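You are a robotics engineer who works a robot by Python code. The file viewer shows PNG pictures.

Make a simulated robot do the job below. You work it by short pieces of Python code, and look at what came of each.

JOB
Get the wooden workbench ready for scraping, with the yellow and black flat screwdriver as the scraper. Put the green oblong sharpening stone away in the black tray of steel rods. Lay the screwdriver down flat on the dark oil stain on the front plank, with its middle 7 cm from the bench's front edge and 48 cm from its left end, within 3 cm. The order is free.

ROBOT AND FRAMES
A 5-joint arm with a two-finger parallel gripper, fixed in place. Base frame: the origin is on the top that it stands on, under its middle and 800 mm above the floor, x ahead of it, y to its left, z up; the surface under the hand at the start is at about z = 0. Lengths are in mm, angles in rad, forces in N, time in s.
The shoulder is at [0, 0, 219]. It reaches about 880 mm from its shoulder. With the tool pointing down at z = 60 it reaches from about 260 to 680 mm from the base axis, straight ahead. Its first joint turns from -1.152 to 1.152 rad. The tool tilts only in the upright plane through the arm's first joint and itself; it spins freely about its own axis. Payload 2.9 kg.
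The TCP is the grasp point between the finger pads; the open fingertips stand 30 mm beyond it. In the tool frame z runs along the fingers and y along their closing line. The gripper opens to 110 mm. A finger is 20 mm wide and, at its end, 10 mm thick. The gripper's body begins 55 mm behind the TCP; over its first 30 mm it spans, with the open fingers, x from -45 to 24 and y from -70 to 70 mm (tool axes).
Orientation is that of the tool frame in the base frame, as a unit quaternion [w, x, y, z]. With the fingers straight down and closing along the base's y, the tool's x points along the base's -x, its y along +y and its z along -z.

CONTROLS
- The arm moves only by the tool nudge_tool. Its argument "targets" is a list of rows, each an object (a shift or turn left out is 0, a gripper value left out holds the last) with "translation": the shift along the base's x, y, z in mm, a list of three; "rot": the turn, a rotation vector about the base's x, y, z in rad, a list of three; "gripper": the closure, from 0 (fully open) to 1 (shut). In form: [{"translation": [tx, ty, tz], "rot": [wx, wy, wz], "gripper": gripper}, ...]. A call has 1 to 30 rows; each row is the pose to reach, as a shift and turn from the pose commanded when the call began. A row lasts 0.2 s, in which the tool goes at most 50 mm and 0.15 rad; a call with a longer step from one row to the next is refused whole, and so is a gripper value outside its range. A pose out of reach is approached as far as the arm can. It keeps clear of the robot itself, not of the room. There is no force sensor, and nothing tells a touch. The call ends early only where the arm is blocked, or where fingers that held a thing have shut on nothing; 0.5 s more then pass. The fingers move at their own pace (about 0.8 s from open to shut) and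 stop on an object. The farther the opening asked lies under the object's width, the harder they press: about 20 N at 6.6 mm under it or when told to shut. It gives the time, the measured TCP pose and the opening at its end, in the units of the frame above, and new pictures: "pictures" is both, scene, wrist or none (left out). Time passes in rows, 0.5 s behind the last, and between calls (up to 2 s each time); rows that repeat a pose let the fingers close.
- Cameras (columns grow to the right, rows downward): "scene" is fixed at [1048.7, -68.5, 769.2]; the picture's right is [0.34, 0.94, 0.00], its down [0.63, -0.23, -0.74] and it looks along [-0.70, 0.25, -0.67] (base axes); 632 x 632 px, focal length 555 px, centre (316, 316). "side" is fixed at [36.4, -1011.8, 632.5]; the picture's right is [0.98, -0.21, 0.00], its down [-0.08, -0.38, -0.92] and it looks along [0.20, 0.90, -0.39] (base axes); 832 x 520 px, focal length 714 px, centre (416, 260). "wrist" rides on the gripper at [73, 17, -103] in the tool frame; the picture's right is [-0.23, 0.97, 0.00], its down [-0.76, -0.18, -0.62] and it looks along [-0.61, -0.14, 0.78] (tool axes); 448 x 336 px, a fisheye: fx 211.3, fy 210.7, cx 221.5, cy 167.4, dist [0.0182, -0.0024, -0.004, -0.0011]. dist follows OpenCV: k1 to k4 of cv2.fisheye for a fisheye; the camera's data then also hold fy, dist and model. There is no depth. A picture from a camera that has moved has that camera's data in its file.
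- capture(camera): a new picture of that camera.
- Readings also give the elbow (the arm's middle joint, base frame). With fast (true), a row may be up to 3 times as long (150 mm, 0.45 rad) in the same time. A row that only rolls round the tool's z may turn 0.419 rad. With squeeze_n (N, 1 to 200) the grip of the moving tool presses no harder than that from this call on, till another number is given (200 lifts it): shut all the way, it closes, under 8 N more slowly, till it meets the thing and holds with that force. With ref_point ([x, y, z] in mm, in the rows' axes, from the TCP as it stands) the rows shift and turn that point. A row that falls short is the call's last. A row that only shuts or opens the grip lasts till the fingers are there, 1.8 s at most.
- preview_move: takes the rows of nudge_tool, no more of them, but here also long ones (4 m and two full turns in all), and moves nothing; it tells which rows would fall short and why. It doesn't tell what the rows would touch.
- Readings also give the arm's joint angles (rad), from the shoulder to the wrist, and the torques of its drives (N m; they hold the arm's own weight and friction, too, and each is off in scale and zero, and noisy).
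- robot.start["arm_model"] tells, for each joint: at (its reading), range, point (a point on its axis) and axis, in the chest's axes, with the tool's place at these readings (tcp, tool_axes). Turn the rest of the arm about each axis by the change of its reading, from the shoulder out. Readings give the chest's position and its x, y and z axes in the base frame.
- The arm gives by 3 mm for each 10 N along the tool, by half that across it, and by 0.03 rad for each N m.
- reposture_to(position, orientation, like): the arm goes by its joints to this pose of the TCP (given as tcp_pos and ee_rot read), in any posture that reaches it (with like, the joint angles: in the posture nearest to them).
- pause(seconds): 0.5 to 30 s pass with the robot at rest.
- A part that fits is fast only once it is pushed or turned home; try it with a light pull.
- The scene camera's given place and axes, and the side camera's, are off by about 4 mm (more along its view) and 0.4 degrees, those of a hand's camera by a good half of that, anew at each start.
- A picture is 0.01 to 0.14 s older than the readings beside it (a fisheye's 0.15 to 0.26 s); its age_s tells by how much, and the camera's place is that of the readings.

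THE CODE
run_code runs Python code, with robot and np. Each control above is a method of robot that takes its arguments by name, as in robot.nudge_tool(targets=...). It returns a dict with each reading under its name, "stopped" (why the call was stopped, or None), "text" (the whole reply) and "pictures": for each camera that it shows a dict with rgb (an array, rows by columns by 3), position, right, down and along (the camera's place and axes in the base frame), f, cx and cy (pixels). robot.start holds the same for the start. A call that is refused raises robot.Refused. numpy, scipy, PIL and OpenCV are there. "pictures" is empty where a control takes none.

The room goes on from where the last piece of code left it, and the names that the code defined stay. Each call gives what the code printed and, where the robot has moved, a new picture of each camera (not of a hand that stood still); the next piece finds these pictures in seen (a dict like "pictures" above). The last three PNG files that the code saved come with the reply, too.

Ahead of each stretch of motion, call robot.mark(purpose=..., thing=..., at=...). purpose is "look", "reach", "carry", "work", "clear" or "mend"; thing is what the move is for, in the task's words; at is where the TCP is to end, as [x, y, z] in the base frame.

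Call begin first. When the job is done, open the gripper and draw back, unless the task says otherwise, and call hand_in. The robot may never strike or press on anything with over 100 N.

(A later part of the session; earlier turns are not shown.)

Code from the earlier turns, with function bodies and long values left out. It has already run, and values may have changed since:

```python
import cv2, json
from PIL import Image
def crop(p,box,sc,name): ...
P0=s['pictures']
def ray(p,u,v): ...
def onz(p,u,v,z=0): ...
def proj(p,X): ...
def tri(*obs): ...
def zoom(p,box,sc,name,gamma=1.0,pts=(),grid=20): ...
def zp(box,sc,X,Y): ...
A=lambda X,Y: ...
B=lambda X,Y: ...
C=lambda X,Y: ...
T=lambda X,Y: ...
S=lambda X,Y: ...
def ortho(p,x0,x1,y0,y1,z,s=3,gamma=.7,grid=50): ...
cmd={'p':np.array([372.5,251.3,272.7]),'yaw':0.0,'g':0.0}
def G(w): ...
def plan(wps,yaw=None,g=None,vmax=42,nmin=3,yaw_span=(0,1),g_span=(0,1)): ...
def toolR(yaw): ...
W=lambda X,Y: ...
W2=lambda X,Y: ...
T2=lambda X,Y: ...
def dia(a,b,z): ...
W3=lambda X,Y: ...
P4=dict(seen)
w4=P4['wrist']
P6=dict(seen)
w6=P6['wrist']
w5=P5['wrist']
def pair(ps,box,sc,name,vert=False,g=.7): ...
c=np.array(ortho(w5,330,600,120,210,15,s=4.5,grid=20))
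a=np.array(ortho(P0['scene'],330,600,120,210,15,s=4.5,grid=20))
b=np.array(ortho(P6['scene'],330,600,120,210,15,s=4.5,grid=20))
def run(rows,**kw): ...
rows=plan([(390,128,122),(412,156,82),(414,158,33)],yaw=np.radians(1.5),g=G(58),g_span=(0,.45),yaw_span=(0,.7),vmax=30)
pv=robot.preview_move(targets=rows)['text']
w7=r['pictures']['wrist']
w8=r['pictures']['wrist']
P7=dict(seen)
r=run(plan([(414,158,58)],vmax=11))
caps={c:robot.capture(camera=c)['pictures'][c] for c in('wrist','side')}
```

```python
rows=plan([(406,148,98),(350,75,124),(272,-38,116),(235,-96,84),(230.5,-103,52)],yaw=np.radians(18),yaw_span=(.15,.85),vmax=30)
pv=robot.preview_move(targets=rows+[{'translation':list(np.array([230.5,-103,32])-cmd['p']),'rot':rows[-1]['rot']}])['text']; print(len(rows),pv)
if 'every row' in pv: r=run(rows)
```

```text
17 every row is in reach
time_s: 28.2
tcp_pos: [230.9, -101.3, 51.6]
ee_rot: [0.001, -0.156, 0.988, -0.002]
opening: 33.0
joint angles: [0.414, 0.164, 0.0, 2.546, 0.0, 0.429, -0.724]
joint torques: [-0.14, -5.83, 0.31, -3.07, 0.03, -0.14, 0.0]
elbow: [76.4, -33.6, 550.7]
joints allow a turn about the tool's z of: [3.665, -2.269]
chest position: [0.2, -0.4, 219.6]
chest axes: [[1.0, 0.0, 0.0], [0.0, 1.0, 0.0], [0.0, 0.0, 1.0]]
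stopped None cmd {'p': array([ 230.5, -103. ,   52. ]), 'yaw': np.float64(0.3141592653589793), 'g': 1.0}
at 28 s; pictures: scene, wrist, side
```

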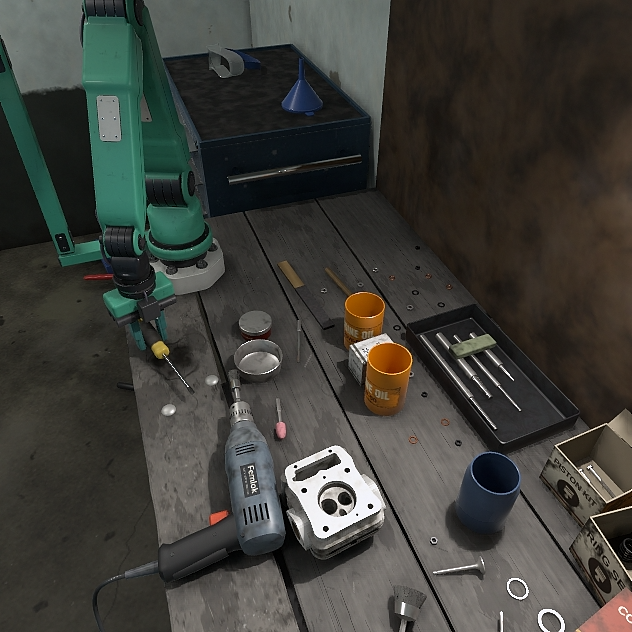

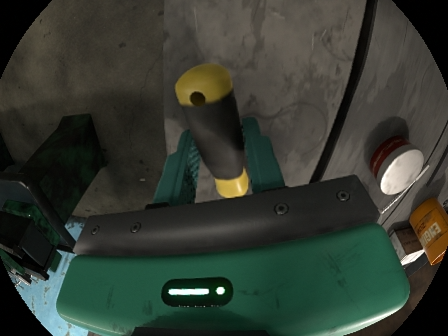

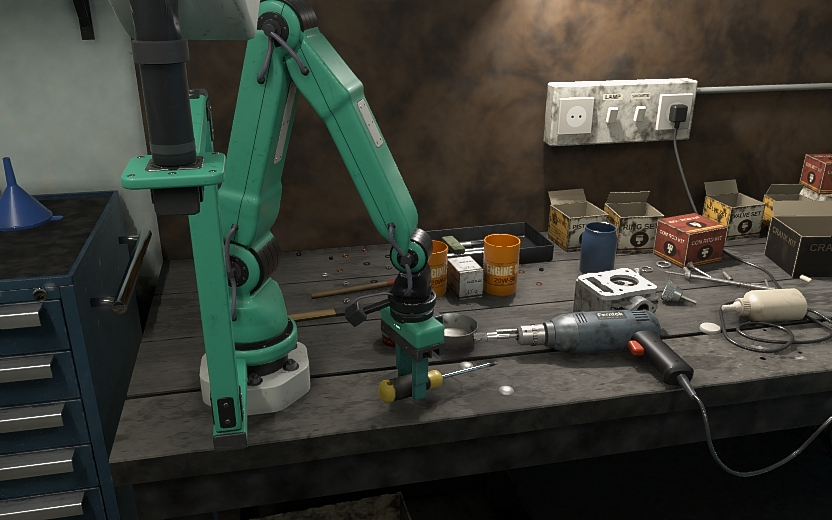

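```python
w9=seen['wrist']; print('front edge',onz(w9,163,40),onz(w9,164.5,130))
r=run(plan([(230.5,-103,32.8)],vmax=8))
```

```text
front edge [ 170.338 -149.576    0.   ] [ 245.324 -150.743    0.   ]
time_s: 29.4
tcp_pos: [231.7, -100.6, 33.2]
ee_rot: [0.001, -0.155, 0.988, -0.002]
opening: 33.0
joint angles: [0.414, 0.232, 0.0, 2.552, 0.0, 0.356, -0.724]
joint torques: [-0.06, -5.57, 0.48, -2.47, -0.02, -0.29, -0.02]
elbow: [96.2, -43.0, 545.9]
joints allow a turn about the tool's z of: [3.665, -2.269]
chest position: [0.2, -0.4, 219.6]
chest axes: [[1.0, 0.0, 0.0], [0.0, 1.0, 0.0], [0.0, 0.0, 1.0]]
stopped None cmd {'p': array([ 230.5, -103. ,   32.8]), 'yaw': np.float64(0.3141592653589793), 'g': 1.0}
at 29 s; pictures: scene, wrist, side
```

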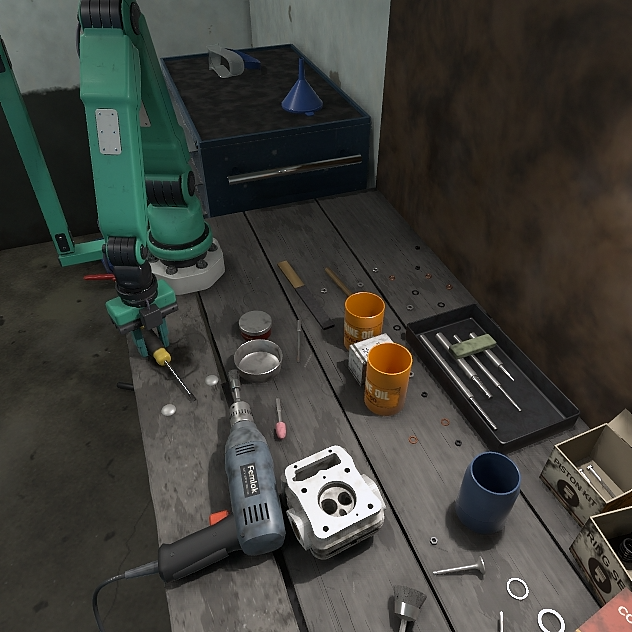

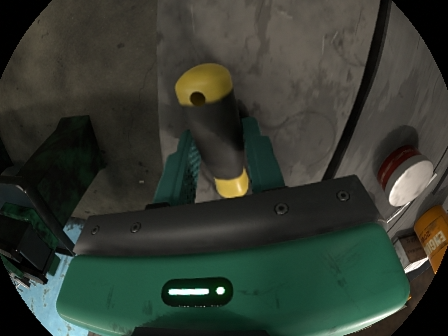

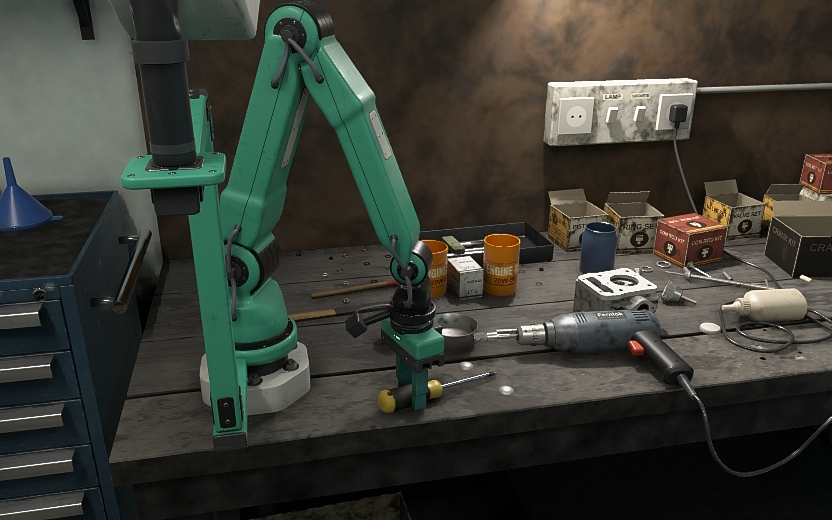

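```python
robot.mark(purpose='clear',thing='yellow and black flat screwdriver',at=[265,-95,190])
r=run([{'gripper':G(60)}])
if r['opening']>45:
    rows=plan([(232,-103,90),(265,-95,190)],g=0.0,g_span=(0,.7),vmax=36)
    r=run(rows,squeeze_n=200)
```

```text
time_s: 29.9
tcp_pos: [232.0, -101.4, 32.4]
ee_rot: [0.001, -0.155, 0.988, -0.002]
opening: 60.1
joint angles: [0.414, 0.236, 0.0, 2.552, 0.0, 0.351, -0.724]
joint torques: [0.06, -5.59, 0.33, -2.26, 0.0, -0.03, -0.02]
elbow: [96.5, -45.1, 543.5]
joints allow a turn about the tool's z of: [3.665, -2.269]
chest position: [0.2, -0.4, 219.6]
chest axes: [[1.0, 0.0, 0.0], [0.0, 1.0, 0.0], [0.0, 0.0, 1.0]]
stopped None cmd {'p': array([ 230.5, -103. ,   32.8]), 'yaw': np.float64(0.3141592653589793), 'g': 0.4545454545454546}
time_s: 31.6
tcp_pos: [265.7, -93.2, 189.1]
ee_rot: [0.002, -0.155, 0.988, -0.002]
opening: 109.8
joint angles: [0.339, -0.131, 0.0, 2.306, 0.0, 0.962, -0.649]
joint torques: [0.21, -3.94, 0.28, -5.12, -0.04, 0.11, 0.01]
elbow: [-14.1, 4.6, 559.1]
joints allow a turn about the tool's z of: [3.665, -2.269]
chest position: [0.2, -0.4, 219.6]
chest axes: [[1.0, 0.0, 0.0], [0.0, 1.0, 0.0], [0.0, 0.0, 1.0]]
stopped None cmd {'p': array([265., -95., 190.]), 'yaw': np.float64(0.3141592653589793), 'g': 0.0}
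at 32 s; pictures: scene, wrist, side
```

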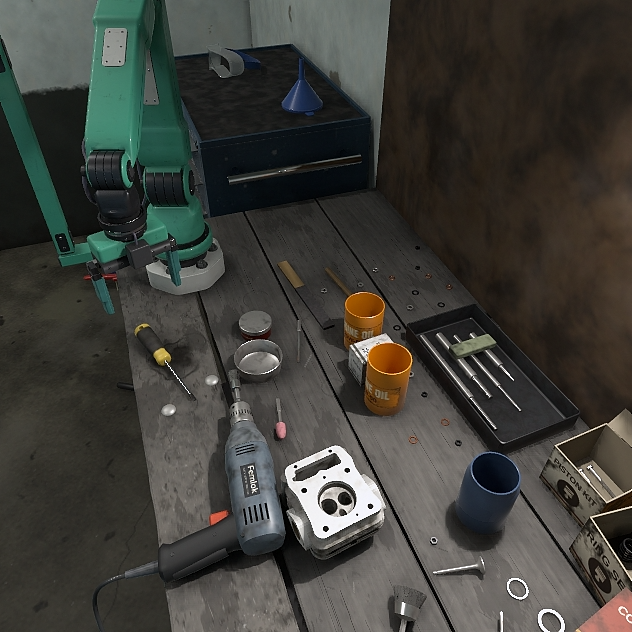

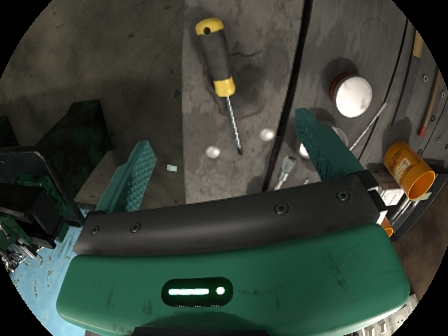

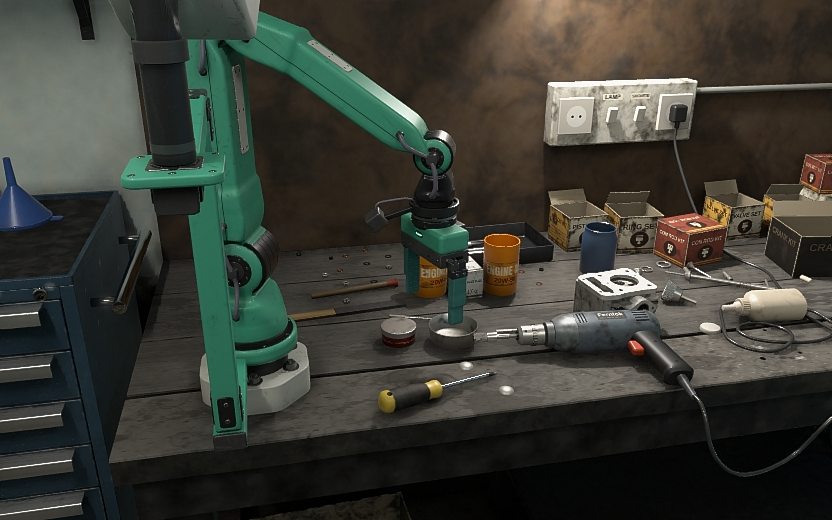

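```python
PF={c:robot.capture(camera=c)['pictures'][c] for c in('wrist','side','scene')}
wf=PF['wrist']
ortho(wf,150,430,-180,10,12,s=4,grid=20).save('a.png')
b=onz(wf,208,18,15); t=onz(wf,241,155,8); m=(b+t)/2; fe=(onz(wf,184,60)[1]+onz(wf,183,150)[1])/2
print('wrist butt,tip,mid',b,t,m,'front edge',fe,'-> from front',m[1]-fe,'from left',m[0]+205)
b=onz(PF['side'],379,403,15); t=onz(PF['side'],495,373,8); m=(b+t)/2; print('side',b,t,m,'from front',m[1]+155,'from left',m[0]+204)
pair([P0['scene'],P4['scene'],PF['scene']],(400,290,530,440),4,'b.png')
d=np.abs(cv2.GaussianBlur(P0['scene']['rgb'],(3,3),0).astype(int)-cv2.GaussianBlur(PF['scene']['rgb'],(3,3),0).astype(int))
Image.fromarray(np.clip(d*3,0,255).astype(np.uint8)).resize((948,948)).save('c.png')
```

```text
wrist butt,tip,mid [ 184.387 -116.718   15.   ] [389.965 -51.431   8.   ] [287.176 -84.075  11.5  ] front edge -147.7173701049756 -> from front 63.64254912137319 from left 492.17589969849575
side [ 176.174 -114.637   15.   ] [377.02  -60.851   8.   ] [276.597 -87.744  11.5  ] from front 67.25623059384708 from left 480.5969774394955
at 32 s; pictures: a.png, b.png, c.png
```

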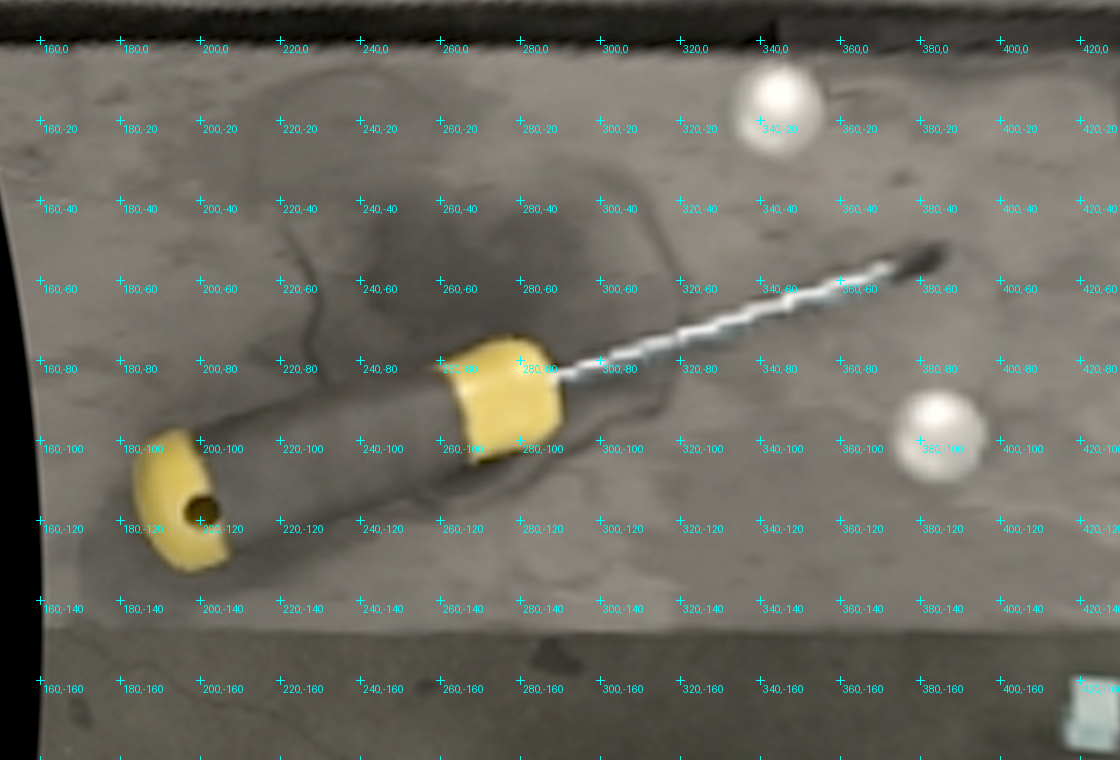

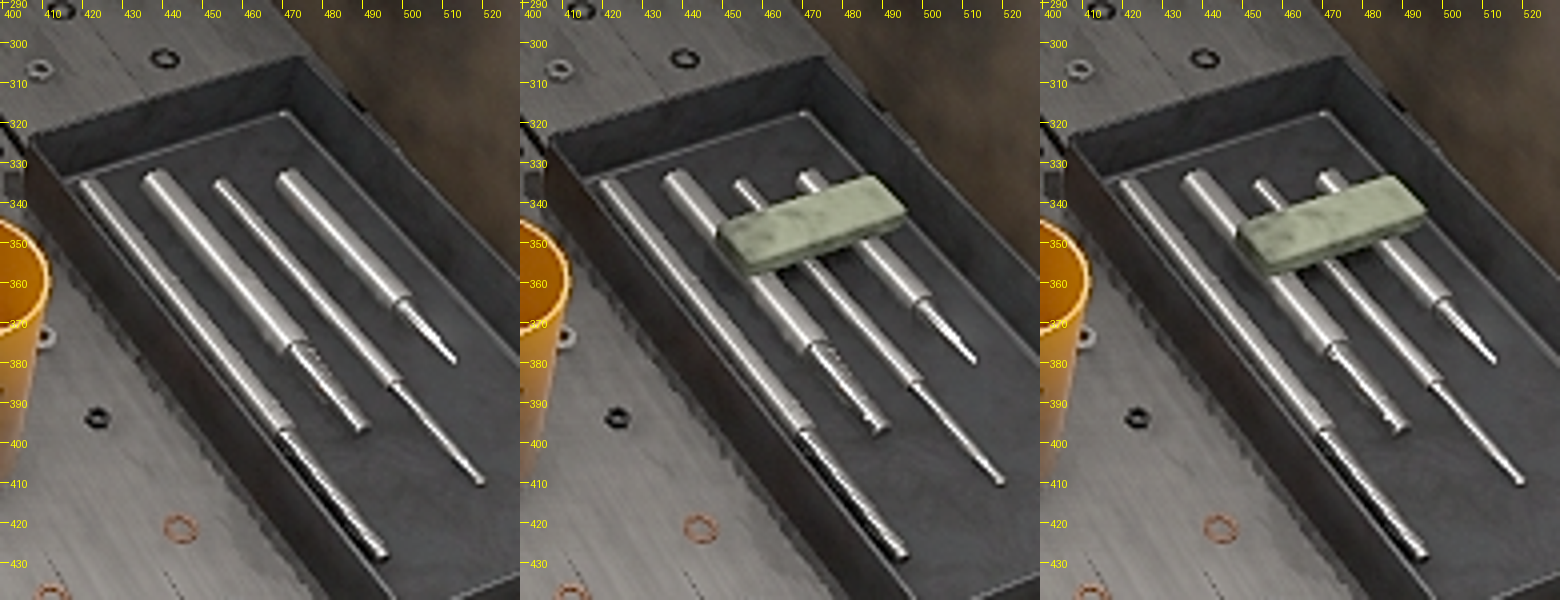

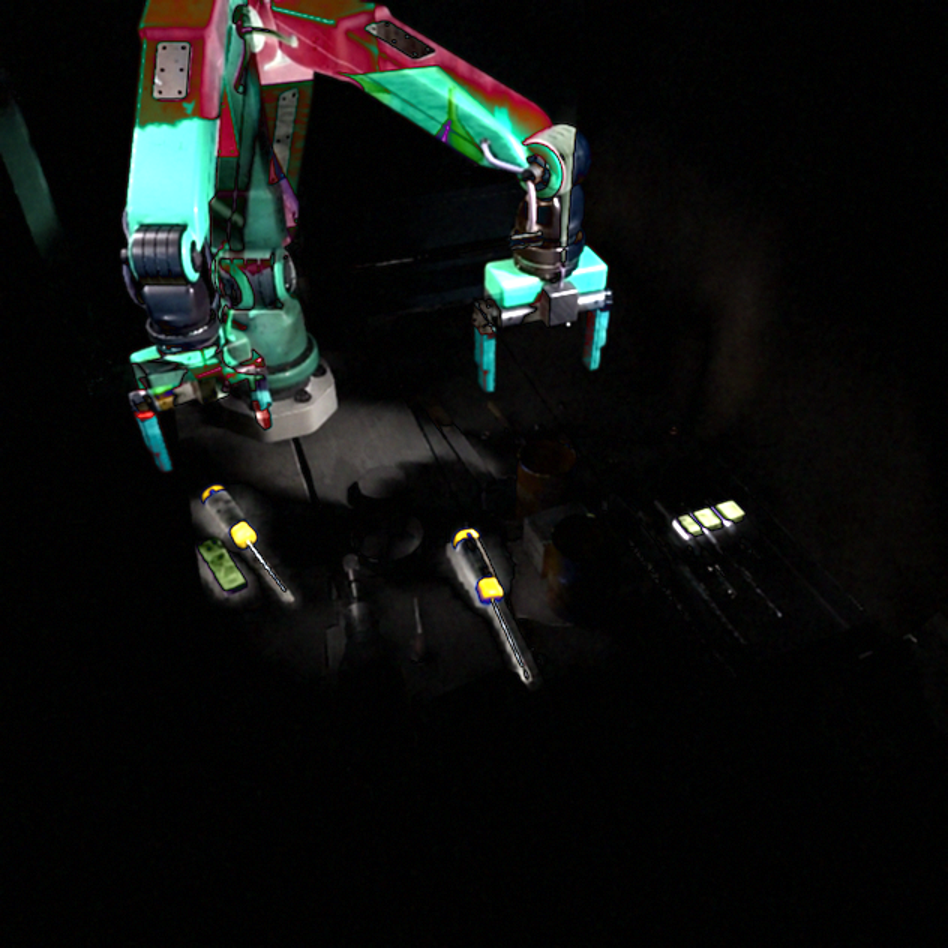

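Request:
hand_in()

```text
Handed in.
```

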